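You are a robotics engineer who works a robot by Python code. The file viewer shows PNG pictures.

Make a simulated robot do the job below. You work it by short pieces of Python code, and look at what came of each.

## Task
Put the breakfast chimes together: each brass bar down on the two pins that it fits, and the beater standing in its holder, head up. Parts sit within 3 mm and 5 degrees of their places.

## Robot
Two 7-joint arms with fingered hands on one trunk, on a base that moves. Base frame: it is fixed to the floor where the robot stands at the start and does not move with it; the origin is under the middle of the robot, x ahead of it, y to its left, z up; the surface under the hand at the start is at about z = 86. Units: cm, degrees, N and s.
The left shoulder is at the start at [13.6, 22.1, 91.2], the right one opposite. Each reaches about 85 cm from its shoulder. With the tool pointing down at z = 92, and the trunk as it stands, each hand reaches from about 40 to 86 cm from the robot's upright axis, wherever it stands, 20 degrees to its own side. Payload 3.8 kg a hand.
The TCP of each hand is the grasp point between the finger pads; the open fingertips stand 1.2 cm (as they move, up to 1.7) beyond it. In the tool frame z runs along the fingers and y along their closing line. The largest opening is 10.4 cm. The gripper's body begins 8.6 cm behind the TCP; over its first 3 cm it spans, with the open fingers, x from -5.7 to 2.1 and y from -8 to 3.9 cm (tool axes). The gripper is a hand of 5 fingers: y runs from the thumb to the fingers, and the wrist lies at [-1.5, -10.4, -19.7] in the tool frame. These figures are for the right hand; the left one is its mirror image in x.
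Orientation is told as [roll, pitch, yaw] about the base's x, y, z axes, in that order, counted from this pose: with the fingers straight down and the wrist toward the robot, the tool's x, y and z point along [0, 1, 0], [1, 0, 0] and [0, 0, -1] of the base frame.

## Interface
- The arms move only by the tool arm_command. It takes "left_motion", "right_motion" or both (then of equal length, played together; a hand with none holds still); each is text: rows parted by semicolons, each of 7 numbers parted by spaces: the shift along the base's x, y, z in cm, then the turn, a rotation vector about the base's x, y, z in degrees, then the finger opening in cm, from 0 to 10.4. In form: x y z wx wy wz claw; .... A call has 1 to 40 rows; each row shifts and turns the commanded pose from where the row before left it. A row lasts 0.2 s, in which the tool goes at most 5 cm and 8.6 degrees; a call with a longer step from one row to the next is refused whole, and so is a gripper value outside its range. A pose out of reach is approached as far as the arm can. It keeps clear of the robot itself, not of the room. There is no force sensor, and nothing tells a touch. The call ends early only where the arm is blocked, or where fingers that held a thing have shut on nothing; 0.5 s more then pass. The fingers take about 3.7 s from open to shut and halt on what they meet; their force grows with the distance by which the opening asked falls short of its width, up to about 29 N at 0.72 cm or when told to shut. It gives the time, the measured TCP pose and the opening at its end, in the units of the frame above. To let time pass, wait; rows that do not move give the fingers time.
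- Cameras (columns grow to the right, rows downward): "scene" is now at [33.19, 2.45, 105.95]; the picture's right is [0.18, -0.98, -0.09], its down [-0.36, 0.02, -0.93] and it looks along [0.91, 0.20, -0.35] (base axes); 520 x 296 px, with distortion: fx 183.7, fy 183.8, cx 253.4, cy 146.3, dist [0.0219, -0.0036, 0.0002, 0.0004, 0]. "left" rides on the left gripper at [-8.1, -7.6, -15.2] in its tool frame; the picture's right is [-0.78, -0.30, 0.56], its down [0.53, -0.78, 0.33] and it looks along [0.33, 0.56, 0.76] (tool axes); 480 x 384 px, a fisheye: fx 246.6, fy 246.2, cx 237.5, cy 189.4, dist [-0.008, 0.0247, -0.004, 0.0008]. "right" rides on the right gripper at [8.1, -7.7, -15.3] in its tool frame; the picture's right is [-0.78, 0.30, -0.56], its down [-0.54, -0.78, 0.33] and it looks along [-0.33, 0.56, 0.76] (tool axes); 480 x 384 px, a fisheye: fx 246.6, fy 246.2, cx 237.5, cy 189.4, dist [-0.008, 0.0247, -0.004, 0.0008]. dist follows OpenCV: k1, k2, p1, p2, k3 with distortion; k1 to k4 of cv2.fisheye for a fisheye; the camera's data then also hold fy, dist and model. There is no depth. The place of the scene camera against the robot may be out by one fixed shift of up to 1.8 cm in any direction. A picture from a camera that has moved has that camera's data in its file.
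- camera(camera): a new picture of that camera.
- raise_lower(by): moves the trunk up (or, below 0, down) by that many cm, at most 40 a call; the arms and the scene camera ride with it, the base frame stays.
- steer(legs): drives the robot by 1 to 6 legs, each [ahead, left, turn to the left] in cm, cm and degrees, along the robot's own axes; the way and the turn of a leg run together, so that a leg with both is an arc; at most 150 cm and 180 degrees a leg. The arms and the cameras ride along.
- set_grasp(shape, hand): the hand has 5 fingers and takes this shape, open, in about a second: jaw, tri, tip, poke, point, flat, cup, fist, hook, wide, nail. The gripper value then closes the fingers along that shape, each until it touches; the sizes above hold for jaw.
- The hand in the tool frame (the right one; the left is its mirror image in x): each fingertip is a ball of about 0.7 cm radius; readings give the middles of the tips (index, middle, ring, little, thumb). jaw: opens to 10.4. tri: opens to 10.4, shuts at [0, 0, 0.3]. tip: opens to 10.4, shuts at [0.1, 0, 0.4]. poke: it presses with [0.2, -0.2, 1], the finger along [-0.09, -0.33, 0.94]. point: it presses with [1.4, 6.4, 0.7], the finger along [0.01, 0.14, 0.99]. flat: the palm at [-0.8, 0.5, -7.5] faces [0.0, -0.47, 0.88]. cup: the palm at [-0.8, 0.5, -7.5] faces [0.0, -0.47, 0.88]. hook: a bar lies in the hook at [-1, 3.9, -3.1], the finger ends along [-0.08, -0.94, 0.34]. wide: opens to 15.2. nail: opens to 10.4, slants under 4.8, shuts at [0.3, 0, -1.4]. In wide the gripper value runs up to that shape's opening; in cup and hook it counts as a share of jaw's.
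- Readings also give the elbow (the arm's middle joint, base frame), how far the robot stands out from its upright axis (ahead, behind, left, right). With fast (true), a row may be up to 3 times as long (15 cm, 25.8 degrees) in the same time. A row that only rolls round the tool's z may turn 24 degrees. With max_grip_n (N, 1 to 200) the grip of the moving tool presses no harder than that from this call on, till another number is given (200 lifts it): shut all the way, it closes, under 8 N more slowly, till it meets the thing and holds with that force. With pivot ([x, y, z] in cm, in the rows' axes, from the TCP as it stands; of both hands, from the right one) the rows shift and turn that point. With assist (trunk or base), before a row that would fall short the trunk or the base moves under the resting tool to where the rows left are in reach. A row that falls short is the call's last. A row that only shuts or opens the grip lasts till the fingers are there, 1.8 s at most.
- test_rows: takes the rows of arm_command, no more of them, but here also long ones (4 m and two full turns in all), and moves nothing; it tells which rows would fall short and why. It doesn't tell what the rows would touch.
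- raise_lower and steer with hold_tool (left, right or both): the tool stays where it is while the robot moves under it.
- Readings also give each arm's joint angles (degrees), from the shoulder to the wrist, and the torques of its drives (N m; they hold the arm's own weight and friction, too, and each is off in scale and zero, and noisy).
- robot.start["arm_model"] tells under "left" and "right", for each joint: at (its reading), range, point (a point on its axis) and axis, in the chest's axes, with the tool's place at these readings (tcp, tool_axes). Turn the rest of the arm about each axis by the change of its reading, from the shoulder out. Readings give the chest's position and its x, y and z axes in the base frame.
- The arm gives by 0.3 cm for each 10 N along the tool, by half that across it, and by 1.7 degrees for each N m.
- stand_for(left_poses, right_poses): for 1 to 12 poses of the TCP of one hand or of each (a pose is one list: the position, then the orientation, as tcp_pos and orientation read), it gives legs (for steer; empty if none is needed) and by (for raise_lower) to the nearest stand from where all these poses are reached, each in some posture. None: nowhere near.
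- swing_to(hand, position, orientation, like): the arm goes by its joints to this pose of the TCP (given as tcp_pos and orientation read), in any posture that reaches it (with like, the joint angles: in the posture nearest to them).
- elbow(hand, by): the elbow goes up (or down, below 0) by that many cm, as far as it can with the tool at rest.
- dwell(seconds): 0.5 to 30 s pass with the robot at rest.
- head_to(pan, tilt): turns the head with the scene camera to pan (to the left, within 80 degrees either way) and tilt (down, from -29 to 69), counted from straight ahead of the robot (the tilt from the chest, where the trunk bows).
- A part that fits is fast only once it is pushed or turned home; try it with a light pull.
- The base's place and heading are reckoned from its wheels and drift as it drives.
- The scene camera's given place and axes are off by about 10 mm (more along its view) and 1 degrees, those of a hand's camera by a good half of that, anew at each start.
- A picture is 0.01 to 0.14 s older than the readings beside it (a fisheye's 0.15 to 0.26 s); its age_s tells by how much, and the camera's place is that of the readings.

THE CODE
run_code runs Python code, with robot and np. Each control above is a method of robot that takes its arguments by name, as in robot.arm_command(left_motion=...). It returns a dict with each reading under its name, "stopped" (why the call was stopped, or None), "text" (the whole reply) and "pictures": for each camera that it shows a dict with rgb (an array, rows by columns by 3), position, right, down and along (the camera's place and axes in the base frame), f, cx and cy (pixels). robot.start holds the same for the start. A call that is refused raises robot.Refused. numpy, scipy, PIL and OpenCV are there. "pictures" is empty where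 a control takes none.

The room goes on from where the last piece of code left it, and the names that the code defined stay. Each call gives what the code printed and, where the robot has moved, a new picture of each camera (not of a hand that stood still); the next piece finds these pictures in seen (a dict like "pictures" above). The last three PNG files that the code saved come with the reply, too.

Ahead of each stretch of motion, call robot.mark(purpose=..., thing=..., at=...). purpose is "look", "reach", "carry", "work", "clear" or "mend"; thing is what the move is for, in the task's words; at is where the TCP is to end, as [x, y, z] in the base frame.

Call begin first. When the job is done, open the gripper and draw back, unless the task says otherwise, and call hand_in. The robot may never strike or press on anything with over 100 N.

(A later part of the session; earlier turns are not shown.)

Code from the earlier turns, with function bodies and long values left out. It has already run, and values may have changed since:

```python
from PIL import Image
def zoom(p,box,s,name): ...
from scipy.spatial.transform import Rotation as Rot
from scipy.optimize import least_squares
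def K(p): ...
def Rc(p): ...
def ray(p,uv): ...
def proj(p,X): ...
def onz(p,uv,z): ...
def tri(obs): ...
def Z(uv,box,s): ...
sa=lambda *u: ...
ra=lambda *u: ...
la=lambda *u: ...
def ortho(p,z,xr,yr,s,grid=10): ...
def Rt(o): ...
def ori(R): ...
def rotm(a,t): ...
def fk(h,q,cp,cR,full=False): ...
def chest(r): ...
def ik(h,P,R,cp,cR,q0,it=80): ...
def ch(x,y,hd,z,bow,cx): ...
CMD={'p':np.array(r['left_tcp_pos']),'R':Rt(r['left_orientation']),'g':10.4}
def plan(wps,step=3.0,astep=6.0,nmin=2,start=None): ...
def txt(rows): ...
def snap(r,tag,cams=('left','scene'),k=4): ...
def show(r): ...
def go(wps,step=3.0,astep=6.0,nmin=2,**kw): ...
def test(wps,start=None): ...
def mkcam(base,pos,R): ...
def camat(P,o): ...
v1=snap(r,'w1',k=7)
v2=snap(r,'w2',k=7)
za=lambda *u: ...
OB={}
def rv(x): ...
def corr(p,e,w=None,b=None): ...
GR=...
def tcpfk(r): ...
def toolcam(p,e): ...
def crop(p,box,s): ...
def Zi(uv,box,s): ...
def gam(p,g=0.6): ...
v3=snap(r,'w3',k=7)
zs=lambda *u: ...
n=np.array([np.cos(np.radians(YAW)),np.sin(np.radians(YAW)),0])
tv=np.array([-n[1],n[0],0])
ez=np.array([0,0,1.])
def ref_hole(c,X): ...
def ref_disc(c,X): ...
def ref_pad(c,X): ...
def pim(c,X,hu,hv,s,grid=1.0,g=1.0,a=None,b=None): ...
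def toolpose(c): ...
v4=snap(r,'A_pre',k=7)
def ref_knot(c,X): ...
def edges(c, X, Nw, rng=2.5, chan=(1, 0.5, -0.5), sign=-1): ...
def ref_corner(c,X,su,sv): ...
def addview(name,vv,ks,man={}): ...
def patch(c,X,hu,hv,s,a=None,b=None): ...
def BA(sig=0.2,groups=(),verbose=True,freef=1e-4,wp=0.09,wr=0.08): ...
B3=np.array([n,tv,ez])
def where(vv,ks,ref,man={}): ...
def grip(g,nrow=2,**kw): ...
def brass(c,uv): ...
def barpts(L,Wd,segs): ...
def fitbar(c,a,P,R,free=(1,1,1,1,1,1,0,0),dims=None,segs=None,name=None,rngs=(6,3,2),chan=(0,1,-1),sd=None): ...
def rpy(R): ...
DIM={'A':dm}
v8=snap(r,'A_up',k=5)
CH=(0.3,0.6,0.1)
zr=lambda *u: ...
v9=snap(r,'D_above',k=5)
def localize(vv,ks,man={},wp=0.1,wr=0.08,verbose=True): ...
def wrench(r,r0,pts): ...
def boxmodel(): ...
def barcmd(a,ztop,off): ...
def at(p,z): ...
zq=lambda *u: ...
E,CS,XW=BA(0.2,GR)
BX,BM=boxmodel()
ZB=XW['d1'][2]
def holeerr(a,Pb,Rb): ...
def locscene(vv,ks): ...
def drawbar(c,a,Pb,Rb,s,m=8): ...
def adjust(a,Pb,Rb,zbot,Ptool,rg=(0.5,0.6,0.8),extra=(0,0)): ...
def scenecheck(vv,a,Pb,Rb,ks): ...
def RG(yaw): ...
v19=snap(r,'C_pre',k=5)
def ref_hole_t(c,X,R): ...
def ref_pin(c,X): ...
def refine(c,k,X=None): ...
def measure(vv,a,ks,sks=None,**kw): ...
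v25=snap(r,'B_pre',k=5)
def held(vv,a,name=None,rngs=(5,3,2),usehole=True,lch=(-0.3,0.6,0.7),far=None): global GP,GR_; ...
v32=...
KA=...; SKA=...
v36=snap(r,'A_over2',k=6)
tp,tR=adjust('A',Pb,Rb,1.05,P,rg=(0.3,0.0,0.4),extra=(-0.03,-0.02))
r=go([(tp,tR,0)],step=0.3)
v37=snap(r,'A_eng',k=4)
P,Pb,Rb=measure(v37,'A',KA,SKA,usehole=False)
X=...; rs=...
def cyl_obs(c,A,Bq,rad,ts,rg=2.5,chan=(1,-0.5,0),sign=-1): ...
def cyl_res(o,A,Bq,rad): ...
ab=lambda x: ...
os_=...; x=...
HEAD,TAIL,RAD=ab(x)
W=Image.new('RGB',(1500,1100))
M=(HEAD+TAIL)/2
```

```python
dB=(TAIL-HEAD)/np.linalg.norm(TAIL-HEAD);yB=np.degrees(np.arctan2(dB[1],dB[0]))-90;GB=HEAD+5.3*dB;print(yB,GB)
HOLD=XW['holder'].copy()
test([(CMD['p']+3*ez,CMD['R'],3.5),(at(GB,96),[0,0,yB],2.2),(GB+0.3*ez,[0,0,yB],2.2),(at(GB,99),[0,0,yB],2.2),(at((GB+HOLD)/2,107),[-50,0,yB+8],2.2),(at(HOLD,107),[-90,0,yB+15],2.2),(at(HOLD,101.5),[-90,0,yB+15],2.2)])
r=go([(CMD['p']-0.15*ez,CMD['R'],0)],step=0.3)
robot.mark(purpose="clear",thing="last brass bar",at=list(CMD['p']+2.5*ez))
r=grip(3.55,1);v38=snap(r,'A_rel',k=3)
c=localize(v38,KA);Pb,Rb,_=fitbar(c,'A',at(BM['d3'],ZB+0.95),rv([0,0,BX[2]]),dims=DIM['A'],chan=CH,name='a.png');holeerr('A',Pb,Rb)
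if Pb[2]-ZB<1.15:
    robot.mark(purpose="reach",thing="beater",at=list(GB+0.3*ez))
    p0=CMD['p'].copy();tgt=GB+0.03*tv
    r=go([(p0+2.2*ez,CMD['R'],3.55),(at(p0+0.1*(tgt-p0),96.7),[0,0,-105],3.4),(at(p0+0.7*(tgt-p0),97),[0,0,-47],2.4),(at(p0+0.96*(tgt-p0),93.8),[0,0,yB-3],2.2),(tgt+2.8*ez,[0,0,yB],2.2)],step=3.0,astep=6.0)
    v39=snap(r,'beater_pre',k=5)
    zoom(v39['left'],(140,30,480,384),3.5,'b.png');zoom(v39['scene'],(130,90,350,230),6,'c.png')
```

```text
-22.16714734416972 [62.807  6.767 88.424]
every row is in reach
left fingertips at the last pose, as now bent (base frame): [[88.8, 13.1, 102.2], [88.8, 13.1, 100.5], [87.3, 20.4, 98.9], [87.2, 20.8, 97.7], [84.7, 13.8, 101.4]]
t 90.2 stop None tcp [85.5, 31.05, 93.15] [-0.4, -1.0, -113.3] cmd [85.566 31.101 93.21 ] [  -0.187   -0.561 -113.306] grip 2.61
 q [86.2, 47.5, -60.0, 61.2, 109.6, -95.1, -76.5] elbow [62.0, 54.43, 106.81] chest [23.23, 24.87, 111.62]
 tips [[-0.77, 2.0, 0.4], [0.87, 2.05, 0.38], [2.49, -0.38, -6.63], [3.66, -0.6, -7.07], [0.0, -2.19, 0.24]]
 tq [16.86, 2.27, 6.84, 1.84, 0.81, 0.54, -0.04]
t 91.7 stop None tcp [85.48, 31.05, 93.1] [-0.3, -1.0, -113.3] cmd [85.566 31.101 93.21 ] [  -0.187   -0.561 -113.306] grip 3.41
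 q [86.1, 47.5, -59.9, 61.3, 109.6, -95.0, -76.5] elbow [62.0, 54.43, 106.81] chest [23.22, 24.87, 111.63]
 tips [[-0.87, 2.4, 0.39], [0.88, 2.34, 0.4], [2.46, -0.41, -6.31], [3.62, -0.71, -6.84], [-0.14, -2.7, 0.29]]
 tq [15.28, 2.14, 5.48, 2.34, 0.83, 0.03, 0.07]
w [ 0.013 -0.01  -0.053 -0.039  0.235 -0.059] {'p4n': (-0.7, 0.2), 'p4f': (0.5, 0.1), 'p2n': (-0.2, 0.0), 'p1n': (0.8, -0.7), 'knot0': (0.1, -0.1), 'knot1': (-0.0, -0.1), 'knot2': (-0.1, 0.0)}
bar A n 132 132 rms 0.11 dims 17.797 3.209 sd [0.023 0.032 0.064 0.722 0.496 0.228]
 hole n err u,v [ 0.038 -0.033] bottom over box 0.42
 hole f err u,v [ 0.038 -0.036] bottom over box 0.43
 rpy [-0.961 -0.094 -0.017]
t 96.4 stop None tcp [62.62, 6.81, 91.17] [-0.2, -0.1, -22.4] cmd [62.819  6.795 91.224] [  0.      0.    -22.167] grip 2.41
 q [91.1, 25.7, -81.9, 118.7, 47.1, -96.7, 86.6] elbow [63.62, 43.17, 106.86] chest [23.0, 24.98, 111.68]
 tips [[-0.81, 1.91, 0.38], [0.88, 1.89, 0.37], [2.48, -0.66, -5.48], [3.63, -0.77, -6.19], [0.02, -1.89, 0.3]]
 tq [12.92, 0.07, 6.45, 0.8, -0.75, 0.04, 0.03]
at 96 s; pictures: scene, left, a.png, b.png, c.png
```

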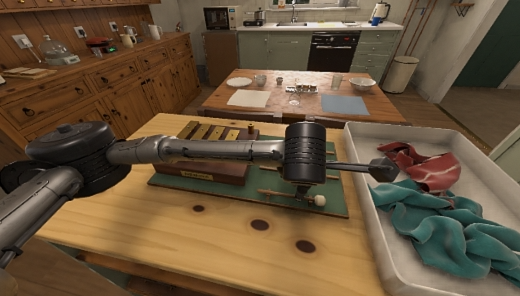

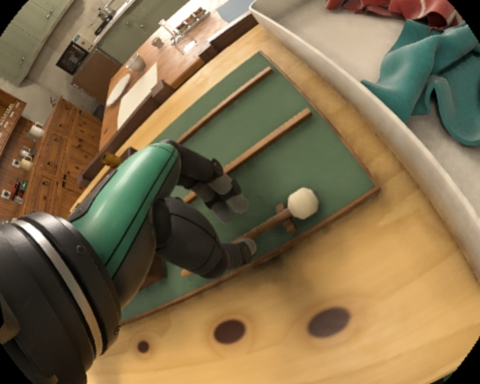

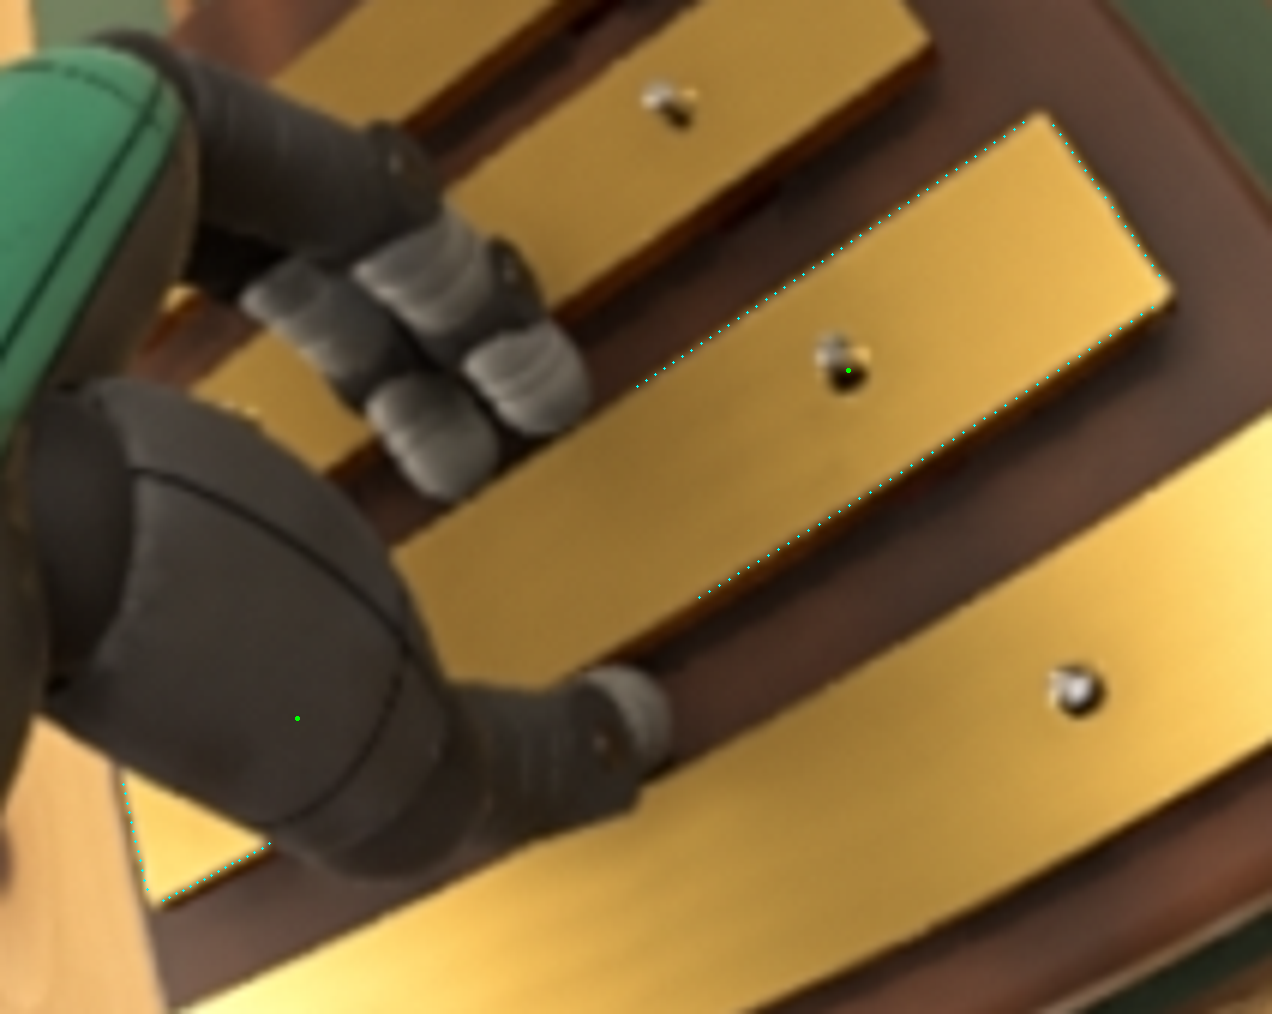

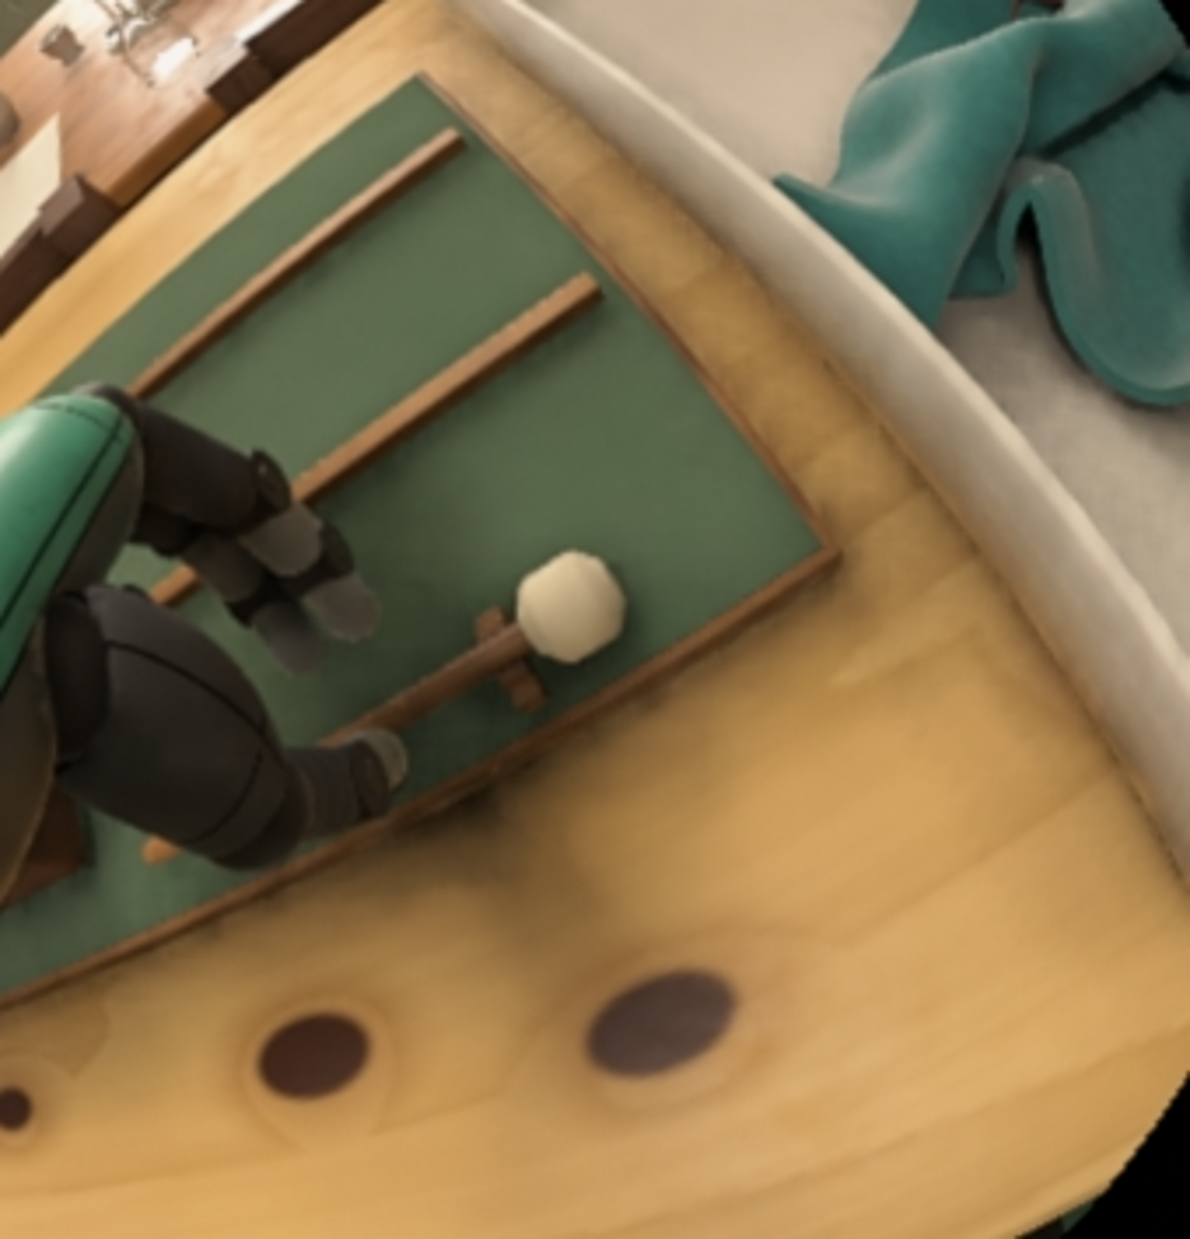

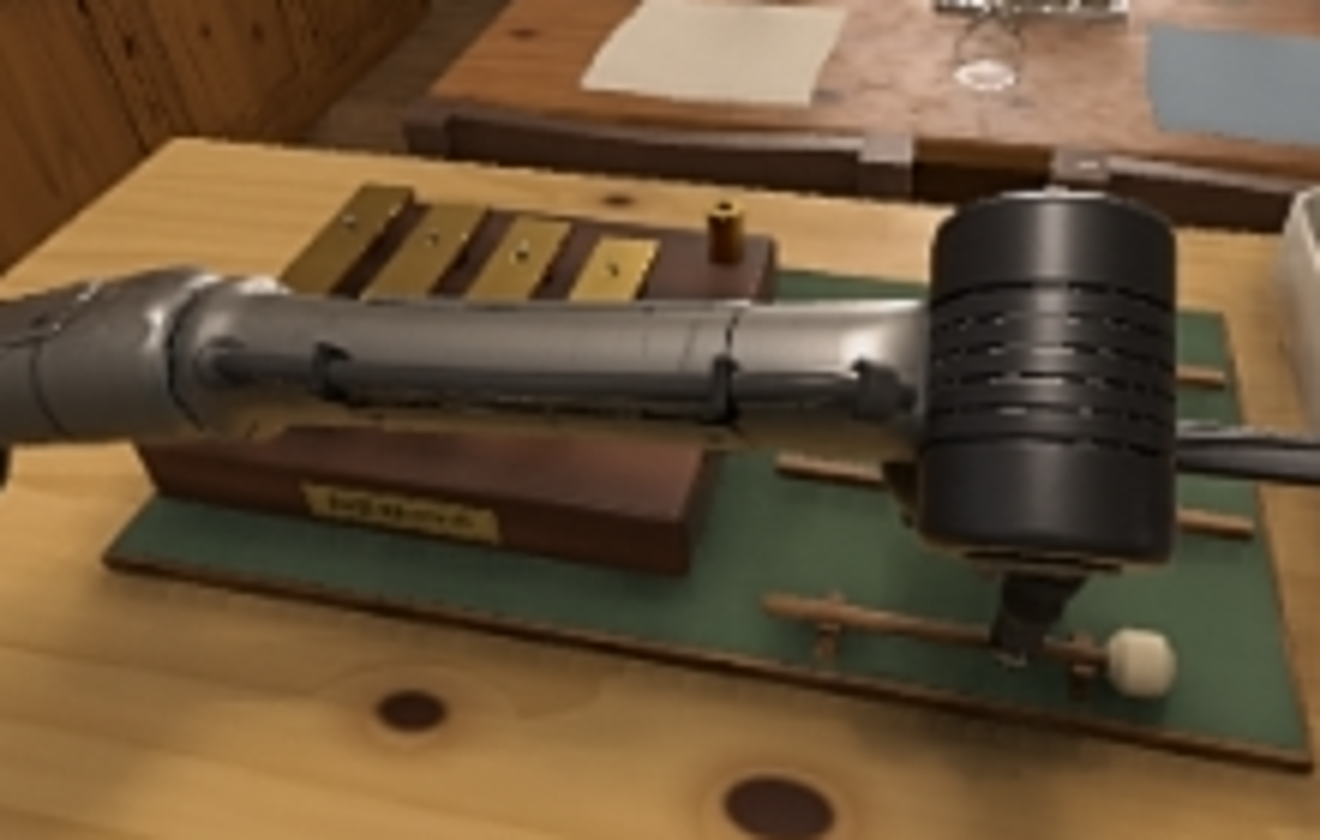

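```python
def ref_head(c,u0,r=22):
    yy,xx=np.mgrid[:c['rgb'].shape[0],:c['rgb'].shape[1]];g=c['rgb'][...,2].astype(float);m=np.hypot(xx-u0[0],yy-u0[1])<r
    hi=np.percentile(g[np.hypot(xx-u0[0],yy-u0[1])<r*0.45],20);lo=np.median(g[m&(np.hypot(xx-u0[0],yy-u0[1])>r*0.9)]);w=np.clip(((g-lo)/(hi-lo)-0.35)/0.3,0,1)*m
    return np.array([(w*xx).sum(),(w*yy).sum()])/w.sum(),np.sqrt(w.sum()/np.pi)
uh,rh=ref_head(v39['left'],(303,203));print(uh,rh)
XW['head']=HEAD;XW['tail']=TAIL
c=where(v39,['knot0','knot1','knot2'],GB,{'head':uh});print(proj(c,TAIL))
P,R=toolpose(c);off=CMD['p']-P;print(off)
if np.linalg.norm(off)<0.45:
    tgt=GB+0.25*ez+off*np.array([0.7,0.7,0.5])
    r=go([(tgt,[0,0,yB],2.0)],step=0.8);v40=snap(r,'beater_down',k=5)
    c0=corr(v40['left'],E[0]);uh,rh=ref_head(c0,proj(c0,HEAD),25)
    c=where(v40,['knot0','knot1','knot2'],GB,{'head':uh});zoom(v40['left'],(130,130,370,330),5,'a.png')
```

```text
[301.68  201.981] 14.651219924635084
w [-0.049 -0.184  0.174  0.056 -0.035  0.025] {'head': (0.0, 0.1), 'knot0': (-0.1, 0.1), 'knot1': (-0.3, 0.0), 'knot2': (0.3, -0.2)}
tool [62.581  6.719 91.391] [  0.013  -0.033 -22.348] [-0.191 -0.132  2.967] cmd-P [ 0.191  0.162 -0.167]
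[[ 1.721 -0.936  2.588]
 [ 1.697  0.753  2.598]
 [-0.861  2.345  8.447]
 [-0.974  3.495  9.157]
 [-2.081 -0.117  2.666]]
[181.382 273.332]
[ 0.238  0.076 -0.167]
t 97.6 stop None tcp [62.8, 6.8, 88.71] [-0.2, 0.0, -22.6] cmd [62.974  6.821 88.59 ] [  0.      0.    -22.167] grip 2.28
 q [88.7, 26.1, -84.1, 118.2, 43.8, -94.5, 87.1] elbow [63.45, 43.46, 105.77] chest [23.0, 25.0, 111.68]
 tips [[-0.83, 1.73, 0.44], [0.9, 1.8, 0.3], [2.48, -0.66, -5.48], [3.55, -0.87, -6.28], [0.02, -1.78, 0.25]]
 tq [12.8, -0.02, 6.45, 1.07, -0.77, 0.0, 0.08]
w [-0.124 -0.268 -0.054 -0.029  0.025 -0.017] {'head': (0.1, -0.0)}
tool [62.721  6.68  88.613] [ -0.121   0.037 -22.446] [-0.047 -0.114  0.19 ] cmd-P [ 0.18   0.227 -0.023]
[[ 1.684 -0.943 -0.25 ]
 [ 1.752  0.787 -0.114]
 [-0.705  2.377  5.665]
 [-0.916  3.449  6.463]
 [-1.827 -0.096 -0.059]]
at 98 s; pictures: scene, left, a.png
```

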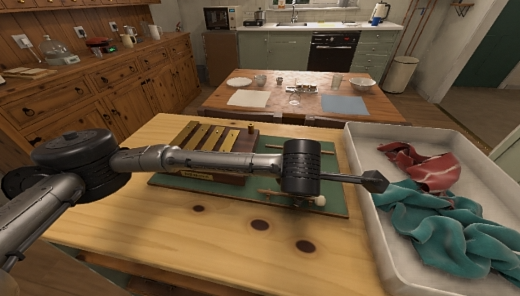

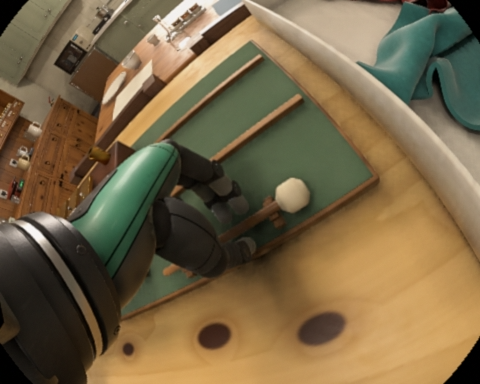

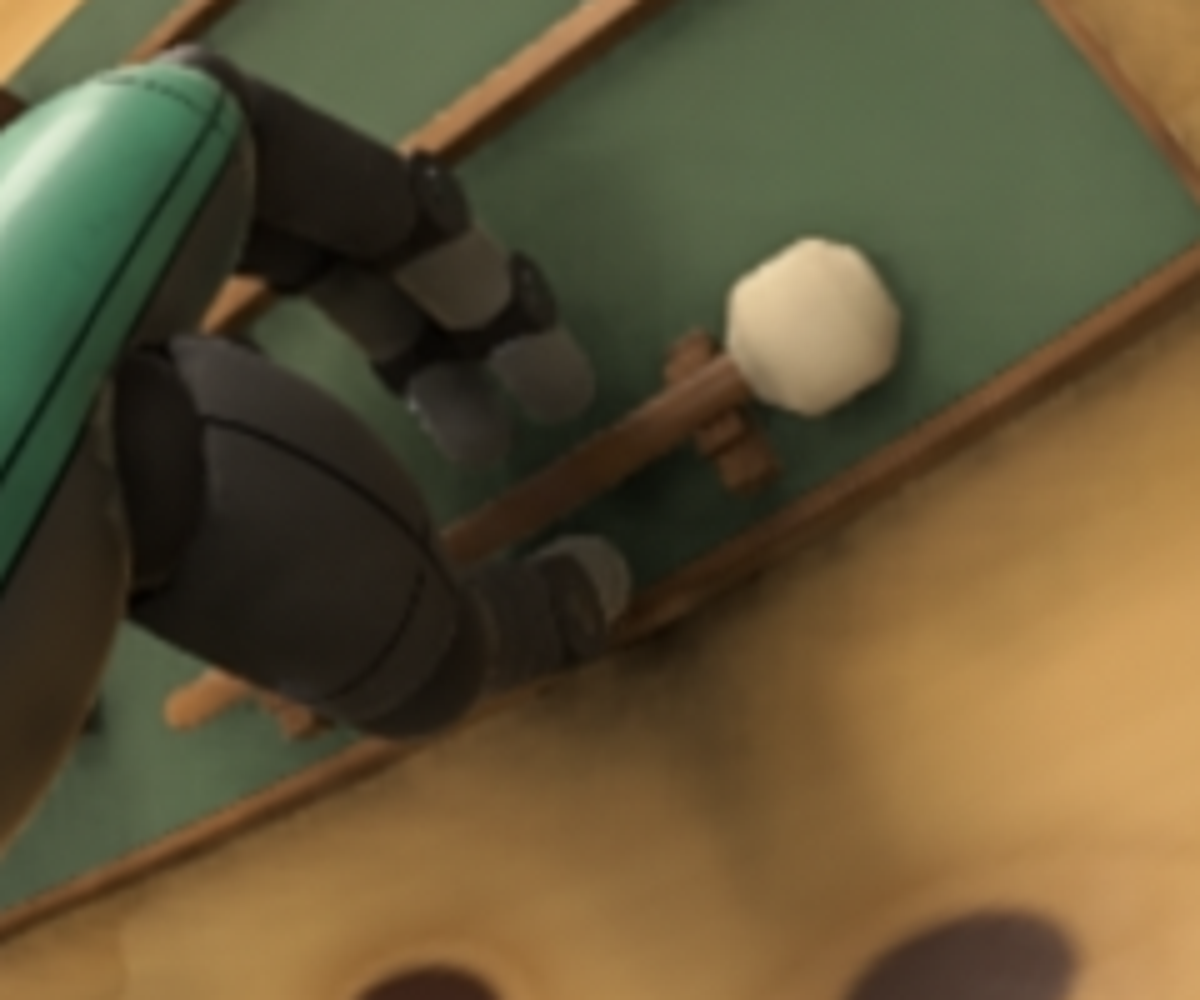

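```python
for vv,nm in((v39,'v39'),(v40,'v40')):
    c=vv['c'];o={k:refine(c,k,onz(c,refine(c,k),XW[k][2])) for k in('knot0','knot1','knot2')};print({k:u-proj(c,XW[k]) for k,u in o.items()})
    g=dict(c);g['rgb']=c['rgb'][...,[0,0,0]]
    o['head']=np.array([302.9,202.8]) if nm=='v39' else Z((813,326),(130,130),5)
    o['tail']=Z((148,853),(140,30),3.5) if nm=='v39' else Z((169,714),(130,130),5)
    o['mc']=Z((822,545),(140,30),3.5) if nm=='v39' else None
    if o['mc'] is None: del o['mc']
    OB[nm]=('left',vv['left'],0,o)
for nm,u in(('v4',Z((940,383),(160,60),4)),('v2',zr(787,462)),('v1',zr(985,513)),('scenev0',zs(585,601))): OB[nm][3]['tail']=u
OB['v9'][3]['mc']=Z((884,307),(160,60),4)
Eold=E.copy();XWold=dict(XW)
E2,CS2,XW2=BA(0.2,GR,wp=0.1)
print({k:(XW2[k]-XW[k]).round(2) for k in('head','tail','holder','d1','knot1')})
E=E2;XW.update(XW2);CS=CS2
P,R=toolpose(CS['v40']);sh=XW2['knot1']-XWold['knot1'];print(B3@(P-GB-sh),ori(R))
```

```text
{'knot0': array([ 0.117, -0.059]), 'knot1': array([ 0.322, -0.012]), 'knot2': array([-0.321,  0.243])}
{'knot0': array([-3.613, -6.065]), 'knot1': array([ 1.421, -0.479]), 'knot2': array([-1.054, -0.237])}
cost 160.14580803025308 E [[-0.128  0.496 -1.464  0.205  0.584  0.191]
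 [ 0.293 -0.108  0.773  1.192  0.2   -0.319]
 [ 0.398 -0.617 -2.886 -0.85   0.58  -0.497]] 
sd [0.205 0.126 0.271 0.093 0.064 0.104] b [0.493 0.498 0.176] F [ 0. -0. -0.] [0. 0. 0.]
sceneP0 21 rms 0.22 [-0.052 -0.021 -0.056 -0.024  0.007 -0.01 ]
rightP0 31 rms 0.19 [ 0.141  0.067 -0.02   0.009  0.002 -0.026]
leftP0 33 rms 0.14 [ 0.071  0.013 -0.165  0.082 -0.001 -0.036]
v1 33 rms 0.23 [-0.069  0.115 -0.044 -0.025  0.063  0.146]
v2 29 rms 0.22 [ 0.045  0.01  -0.063  0.004  0.028 -0.064]
scenev0 34 rms 0.22 [ 0.068 -0.001  0.045  0.019 -0.008  0.002]
rightP1 23 rms 0.24 [-0.092 -0.058  0.157  0.016 -0.036  0.063]
rightv0 12 rms 0.15 [-0.041 -0.004 -0.136 -0.016  0.026 -0.022]
leftP1 23 rms 0.12 [-0.062  0.004  0.054  0.008 -0.002  0.003]
leftv0 22 rms 0.13 [ 0.064  0.052 -0.093  0.06  -0.05   0.029]
v3 12 rms 0.17 [ 0.136 -0.011 -0.03   0.036 -0.004 -0.08 ]
v4 9 rms 0.23 [-0.024  0.068  0.073  0.023  0.017 -0.026]
v9 7 rms 0.14 [-0.077 -0.003  0.063 -0.006  0.025  0.004]
v8 9 rms 0.12 [-0.038 -0.146 -0.011 -0.026  0.016 -0.005]
v14 18 rms 0.21 [-0.024  0.044  0.041 -0.007 -0.006 -0.023]
v39 6 rms 0.11 [ 0.04   0.008  0.132  0.023 -0.024  0.021]
v40 5 rms 2.29 [-0.084 -0.136  0.053 -0.046  0.036  0.025]
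sdX [0.056 0.056 0.356]
{'head': array([-0.11,  0.11, -0.01]), 'tail': array([-0.05,  0.08,  0.  ]), 'holder': array([-0.1 ,  0.11,  0.1 ]), 'd1': array([-0.09,  0.09,  0.11]), 'knot1': array([-0.04,  0.09,  0.08])}
[ 0.007 -0.04   0.211] [ -0.141   0.041 -22.403]
at 98 s; pictures: none, as the robot has not moved
```

```python
del OB['v40'][3]['knot0']
r=grip(0,3,max_grip_n=5);v41=snap(r,'beater_grip',k=5)
zoom(gam(v41['left'],0.7),(130,150,340,310),6,'a.png')
robot.mark(purpose="carry",thing="beater to its holder",at=list(at(HOLD,101.6)))
if not r['stopped']:
    r=go([(CMD['p']+1.3*ez,CMD['R'],0)],step=0.6);v42=snap(r,'beater_up1',k=5)
    zoom(gam(v42['left'],0.7),(130,150,340,310),6,'b.png')
```

```text
t 99.5 stop None tcp [62.77, 6.79, 88.59] [-0.1, 0.0, -22.5] cmd [62.974  6.821 88.59 ] [  0.      0.    -22.167] grip 0.31
 q [88.6, 26.0, -84.2, 118.2, 43.7, -94.5, 87.1] elbow [63.72, 43.56, 105.8] chest [23.0, 24.99, 111.68]
 tips [[-0.84, 0.7, 0.4], [0.81, 0.64, 0.46], [2.54, -0.69, -6.19], [3.54, -0.76, -6.81], [-0.07, -1.18, 0.34]]
 tq [13.22, -0.17, 6.58, 1.43, -0.63, -0.07, 0.06]
t 100.4 stop None tcp [62.88, 6.8, 89.91] [-0.1, 0.0, -22.5] cmd [62.974  6.821 89.89 ] [  0.      0.    -22.167] grip 0.31
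 q [89.5, 25.7, -82.7, 118.3, 45.1, -95.7, 86.5] elbow [64.26, 43.24, 106.14] chest [23.0, 24.99, 111.68]
 tips [[-0.96, 0.6, 0.41], [0.81, 0.64, 0.46], [2.51, -0.55, -6.4], [3.7, -0.66, -7.03], [0.06, -1.23, 0.26]]
 tq [13.48, -0.62, 6.71, 0.89, -0.62, -0.12, 0.1]
at 100 s; pictures: scene, left, a.png, b.png
```

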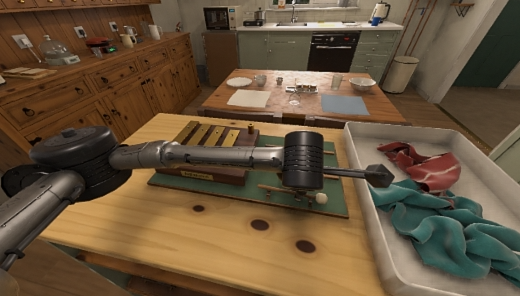

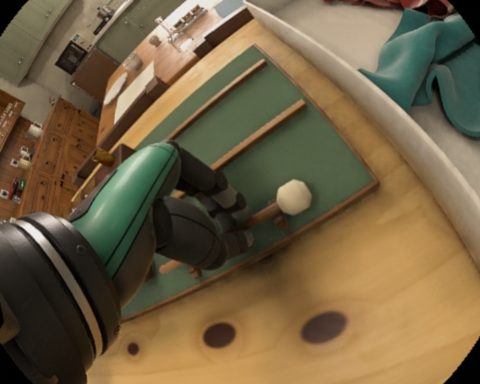

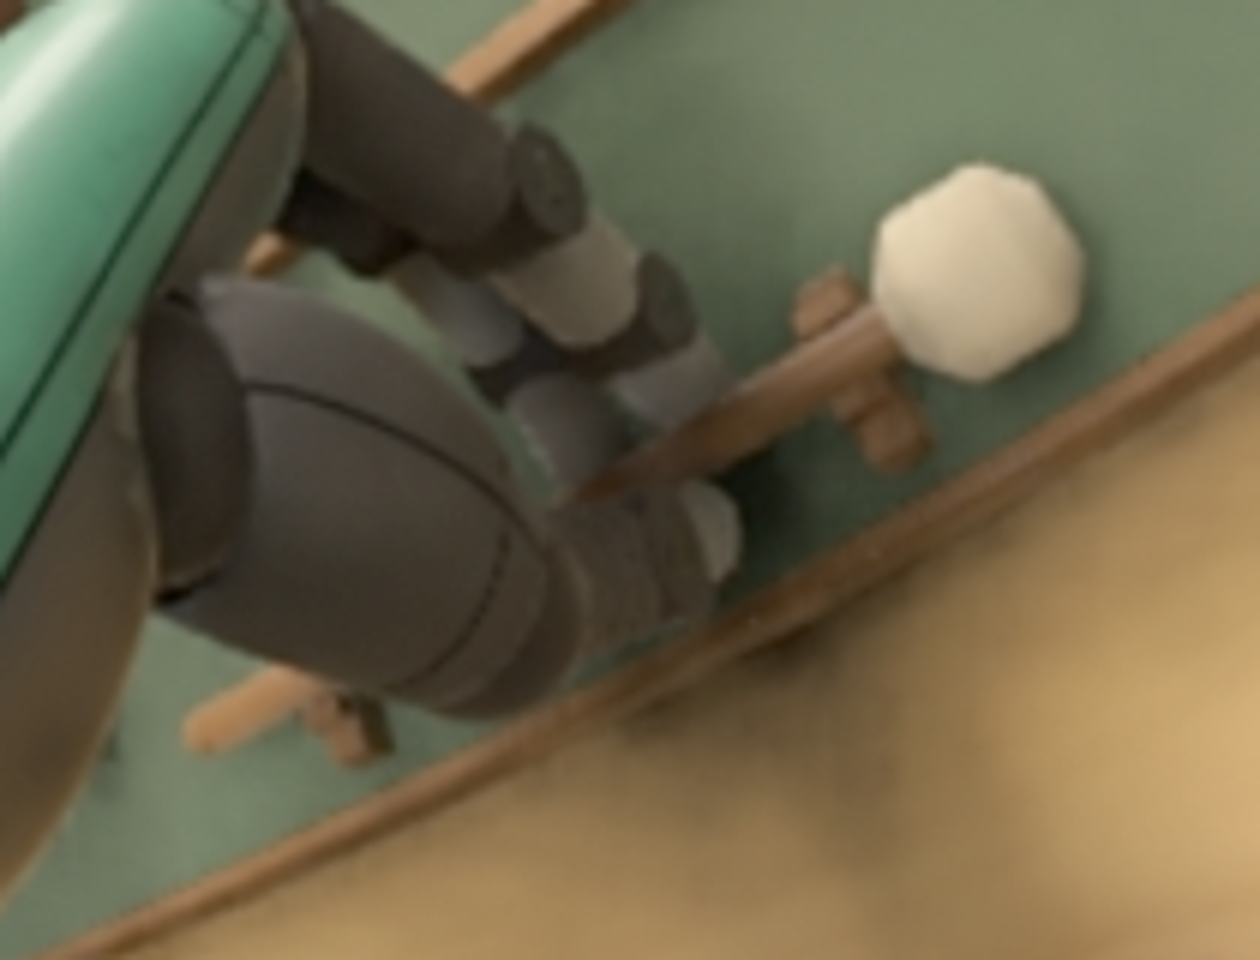

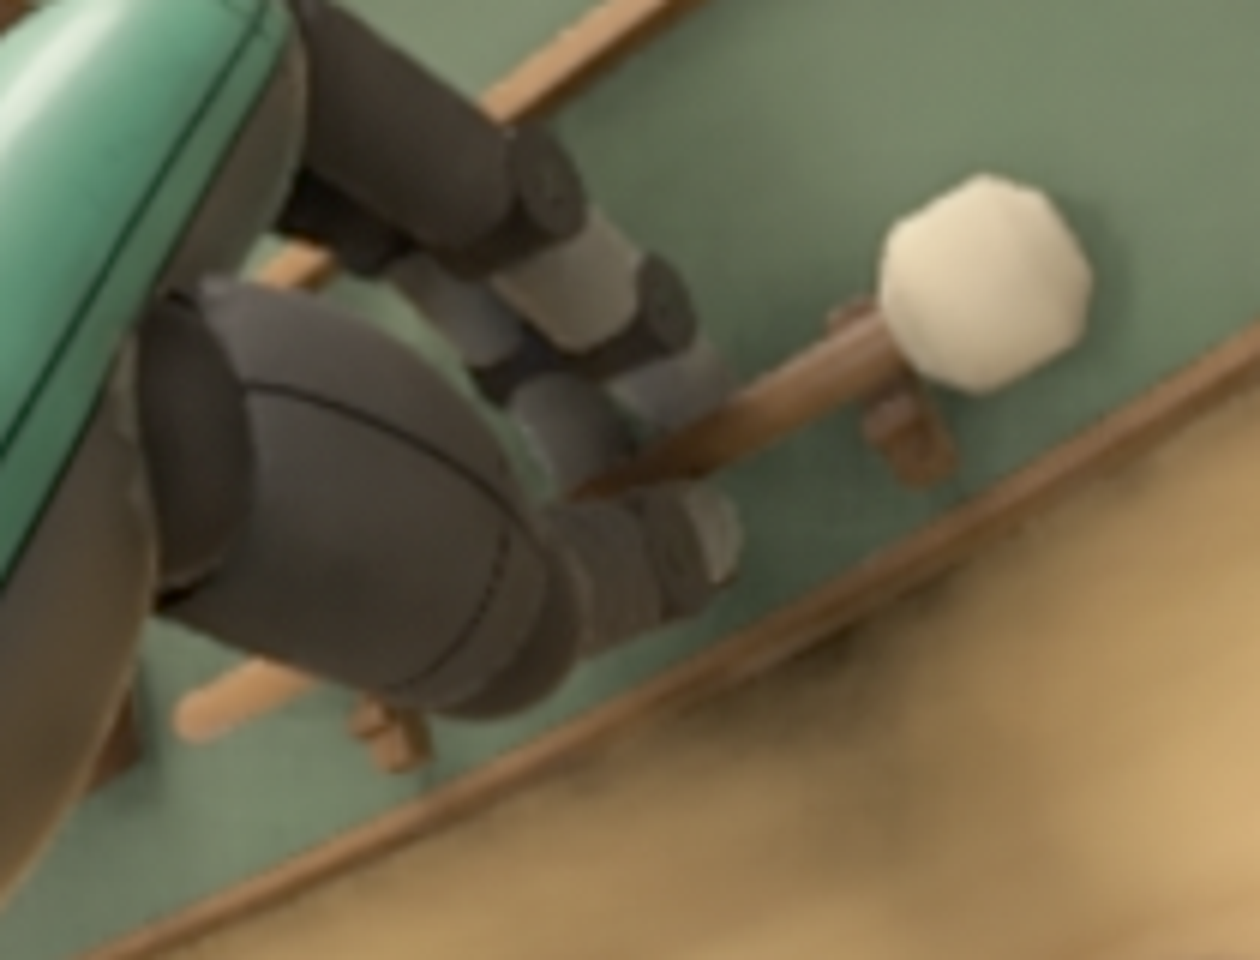

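```python
HOLD=XW['holder'].copy();ZB=XW['d1'][2];BX,BM=boxmodel()
for k in BM:
    if k[0]=='p': XW[k]=at(BM[k],XW[k][2])
LB=np.linalg.norm(XW['tail']-XW['head']);print(LB)
zb=lambda *u:Z(u,(130,150),6)
def beater_tool(vv,uh,ut,y0=-0.25):
    t=toolcam(vv['left'],E[0])
    def m(x):
        d=np.array([1,x[3],x[4]]);d/=np.linalg.norm(d);h=np.array([0,x[1],x[2]])-x[0]*d;return h,h+LB*d
    s=least_squares(lambda x:np.r_[(proj(t,np.array(m(x)))-[uh,ut]).ravel()/0.3,(x[0]-5.27)/0.05,(x[1]-y0)/0.1,(x[2]-0.22)/0.1,x[3]/0.03,x[4]/0.06],[5.27,0,0.2,0,0])
    print('beater',s.x,np.degrees(s.x[3:]),s.fun.round(1));return m(s.x)
beater_tool(v41,zb(979,271),zb(193,735));HT,TT=beater_tool(v42,zb(985,283),zb(185,724));print(HT,TT)
p0=CMD['p'].copy();tgt=at(HOLD,107)
r=go([(at(p0,94),Rt([-4,0,yB]),0),(at(p0+0.2*(tgt-p0),102),Rt([-35,0,yB+5]),0),(at(p0+0.5*(tgt-p0),106.5),Rt([-68,0,yB+11]),0)],step=2.4,astep=5.0)
v43=snap(r,'beater_mid',k=3);zoom(gam(v43['left'],0.7),(130,150,340,310),6,'b.png')
print(B3@np.array(r['left_elbow']))
```

```text
box [ 81.436  21.511 -22.28    5.195   0.55 ] rms 0.020736416049149695
14.918799104869997
beater [ 5.318 -0.122  0.196  0.002 -0.021] [ 0.103 -1.222] [-0.3  0.4  0.   0.1  1.   1.3 -0.2  0.1 -0.4]
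beater [ 5.305 -0.148  0.206  0.024 -0.036] [ 1.382 -2.047] [-0.2  0.2  0.   0.2  0.7  1.  -0.1  0.8 -0.6]
[-5.3   -0.276  0.395] [ 9.605  0.083 -0.137]
t 104.6 stop None tcp [74.88, 10.34, 106.41] [-68.0, -0.1, -10.8] cmd [ 74.951  10.355 106.5  ] [-68.      0.    -11.167] grip 0.31
 q [66.2, 59.2, -49.1, 121.2, 57.5, -37.5, 99.4] elbow [57.88, 60.74, 102.84] chest [23.02, 25.0, 111.66]
 tips [[-0.96, 0.6, 0.41], [0.81, 0.64, 0.46], [2.51, -0.55, -6.4], [3.7, -0.66, -7.03], [0.06, -1.23, 0.26]]
 tq [12.21, 2.77, 6.68, 1.68, -0.36, 0.84, 0.06]
[ 30.23   78.266 102.84 ]
at 105 s; pictures: scene, left, b.png
```

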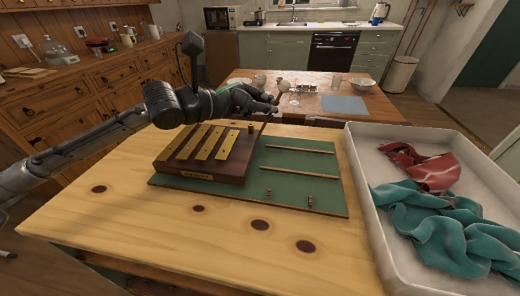

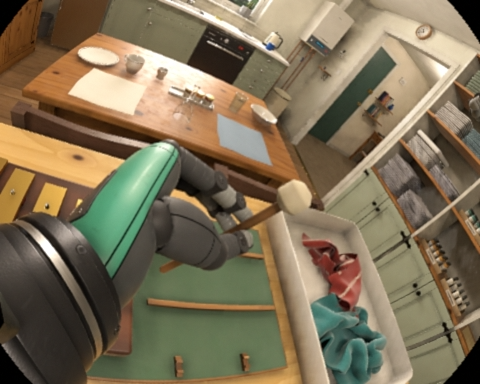

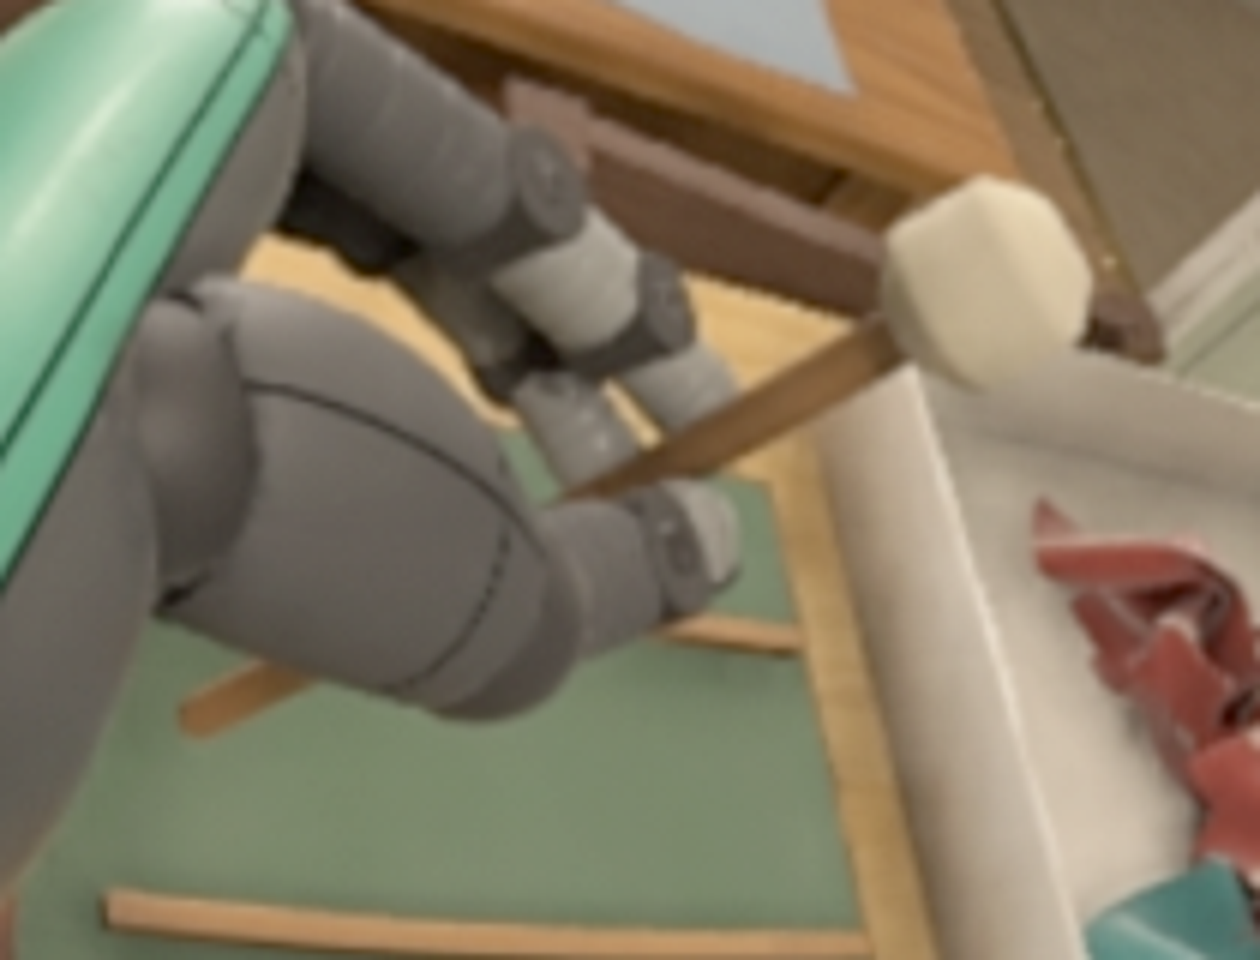

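```python
def align(a,b):
    ax=np.cross(a,b);s=np.linalg.norm(ax);return np.eye(3) if s<1e-9 else rotm(ax,np.arctan2(s,a@b))
HT,TT=beater_tool(v43,zb(987,282),zb(185,725))
R1=Rt([-90,0,yB+14]);d=(TT-HT)/LB;R1=align(R1@d,-ez)@R1
tp=HOLD+1.3*ez-R1@TT;print(tp,ori(R1));p0=CMD['p'].copy()
Rm=Rot.from_rotvec(0.85*Rot.from_matrix(R1@CMD['R'].T).as_rotvec()).as_matrix()@CMD['R']
r=go([(at(p0+0.75*(tp-p0),106.9),Rm,0),(tp,R1,0)],step=1.8,astep=4.0)
v44=snap(r,'beater_over',k=7);print(B3@np.array(r['left_elbow']))
zoom(gam(v44['left'],0.8),(130,150,340,310),6,'a.png');zoom(v44['scene'],(150,50,290,180),8,'b.png');zoom(gam(v44['left'],0.8),(135,245,195,300),18,'c.png')
```

```text
beater [ 5.324 -0.148  0.221  0.021 -0.04 ] [ 1.211 -2.277] [-0.3  0.3  0.   0.2  1.1  1.   0.   0.7 -0.7]
[ 87.105  14.086 105.717] [-92.276   1.21   -8.191]
t 106.9 stop None tcp [86.83, 14.2, 105.76] [-92.3, 1.6, -8.2] cmd [ 87.105  14.086 105.717] [-92.276   1.21   -8.191] grip 0.3
 q [54.3, 52.1, -40.8, 96.3, 107.9, -14.2, 50.0] elbow [57.08, 58.75, 98.64] chest [23.02, 25.0, 111.66]
 tips [[-0.96, 0.6, 0.41], [0.85, 0.78, 0.37], [2.51, -0.55, -6.4], [3.7, -0.66, -7.03], [0.06, -1.23, 0.26]]
 tq [13.96, 4.6, 6.76, 3.48, 0.11, 0.8, 0.05]
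[30.252 76.121 98.64 ]
at 107 s; pictures: scene, left, a.png, b.png, c.png
```

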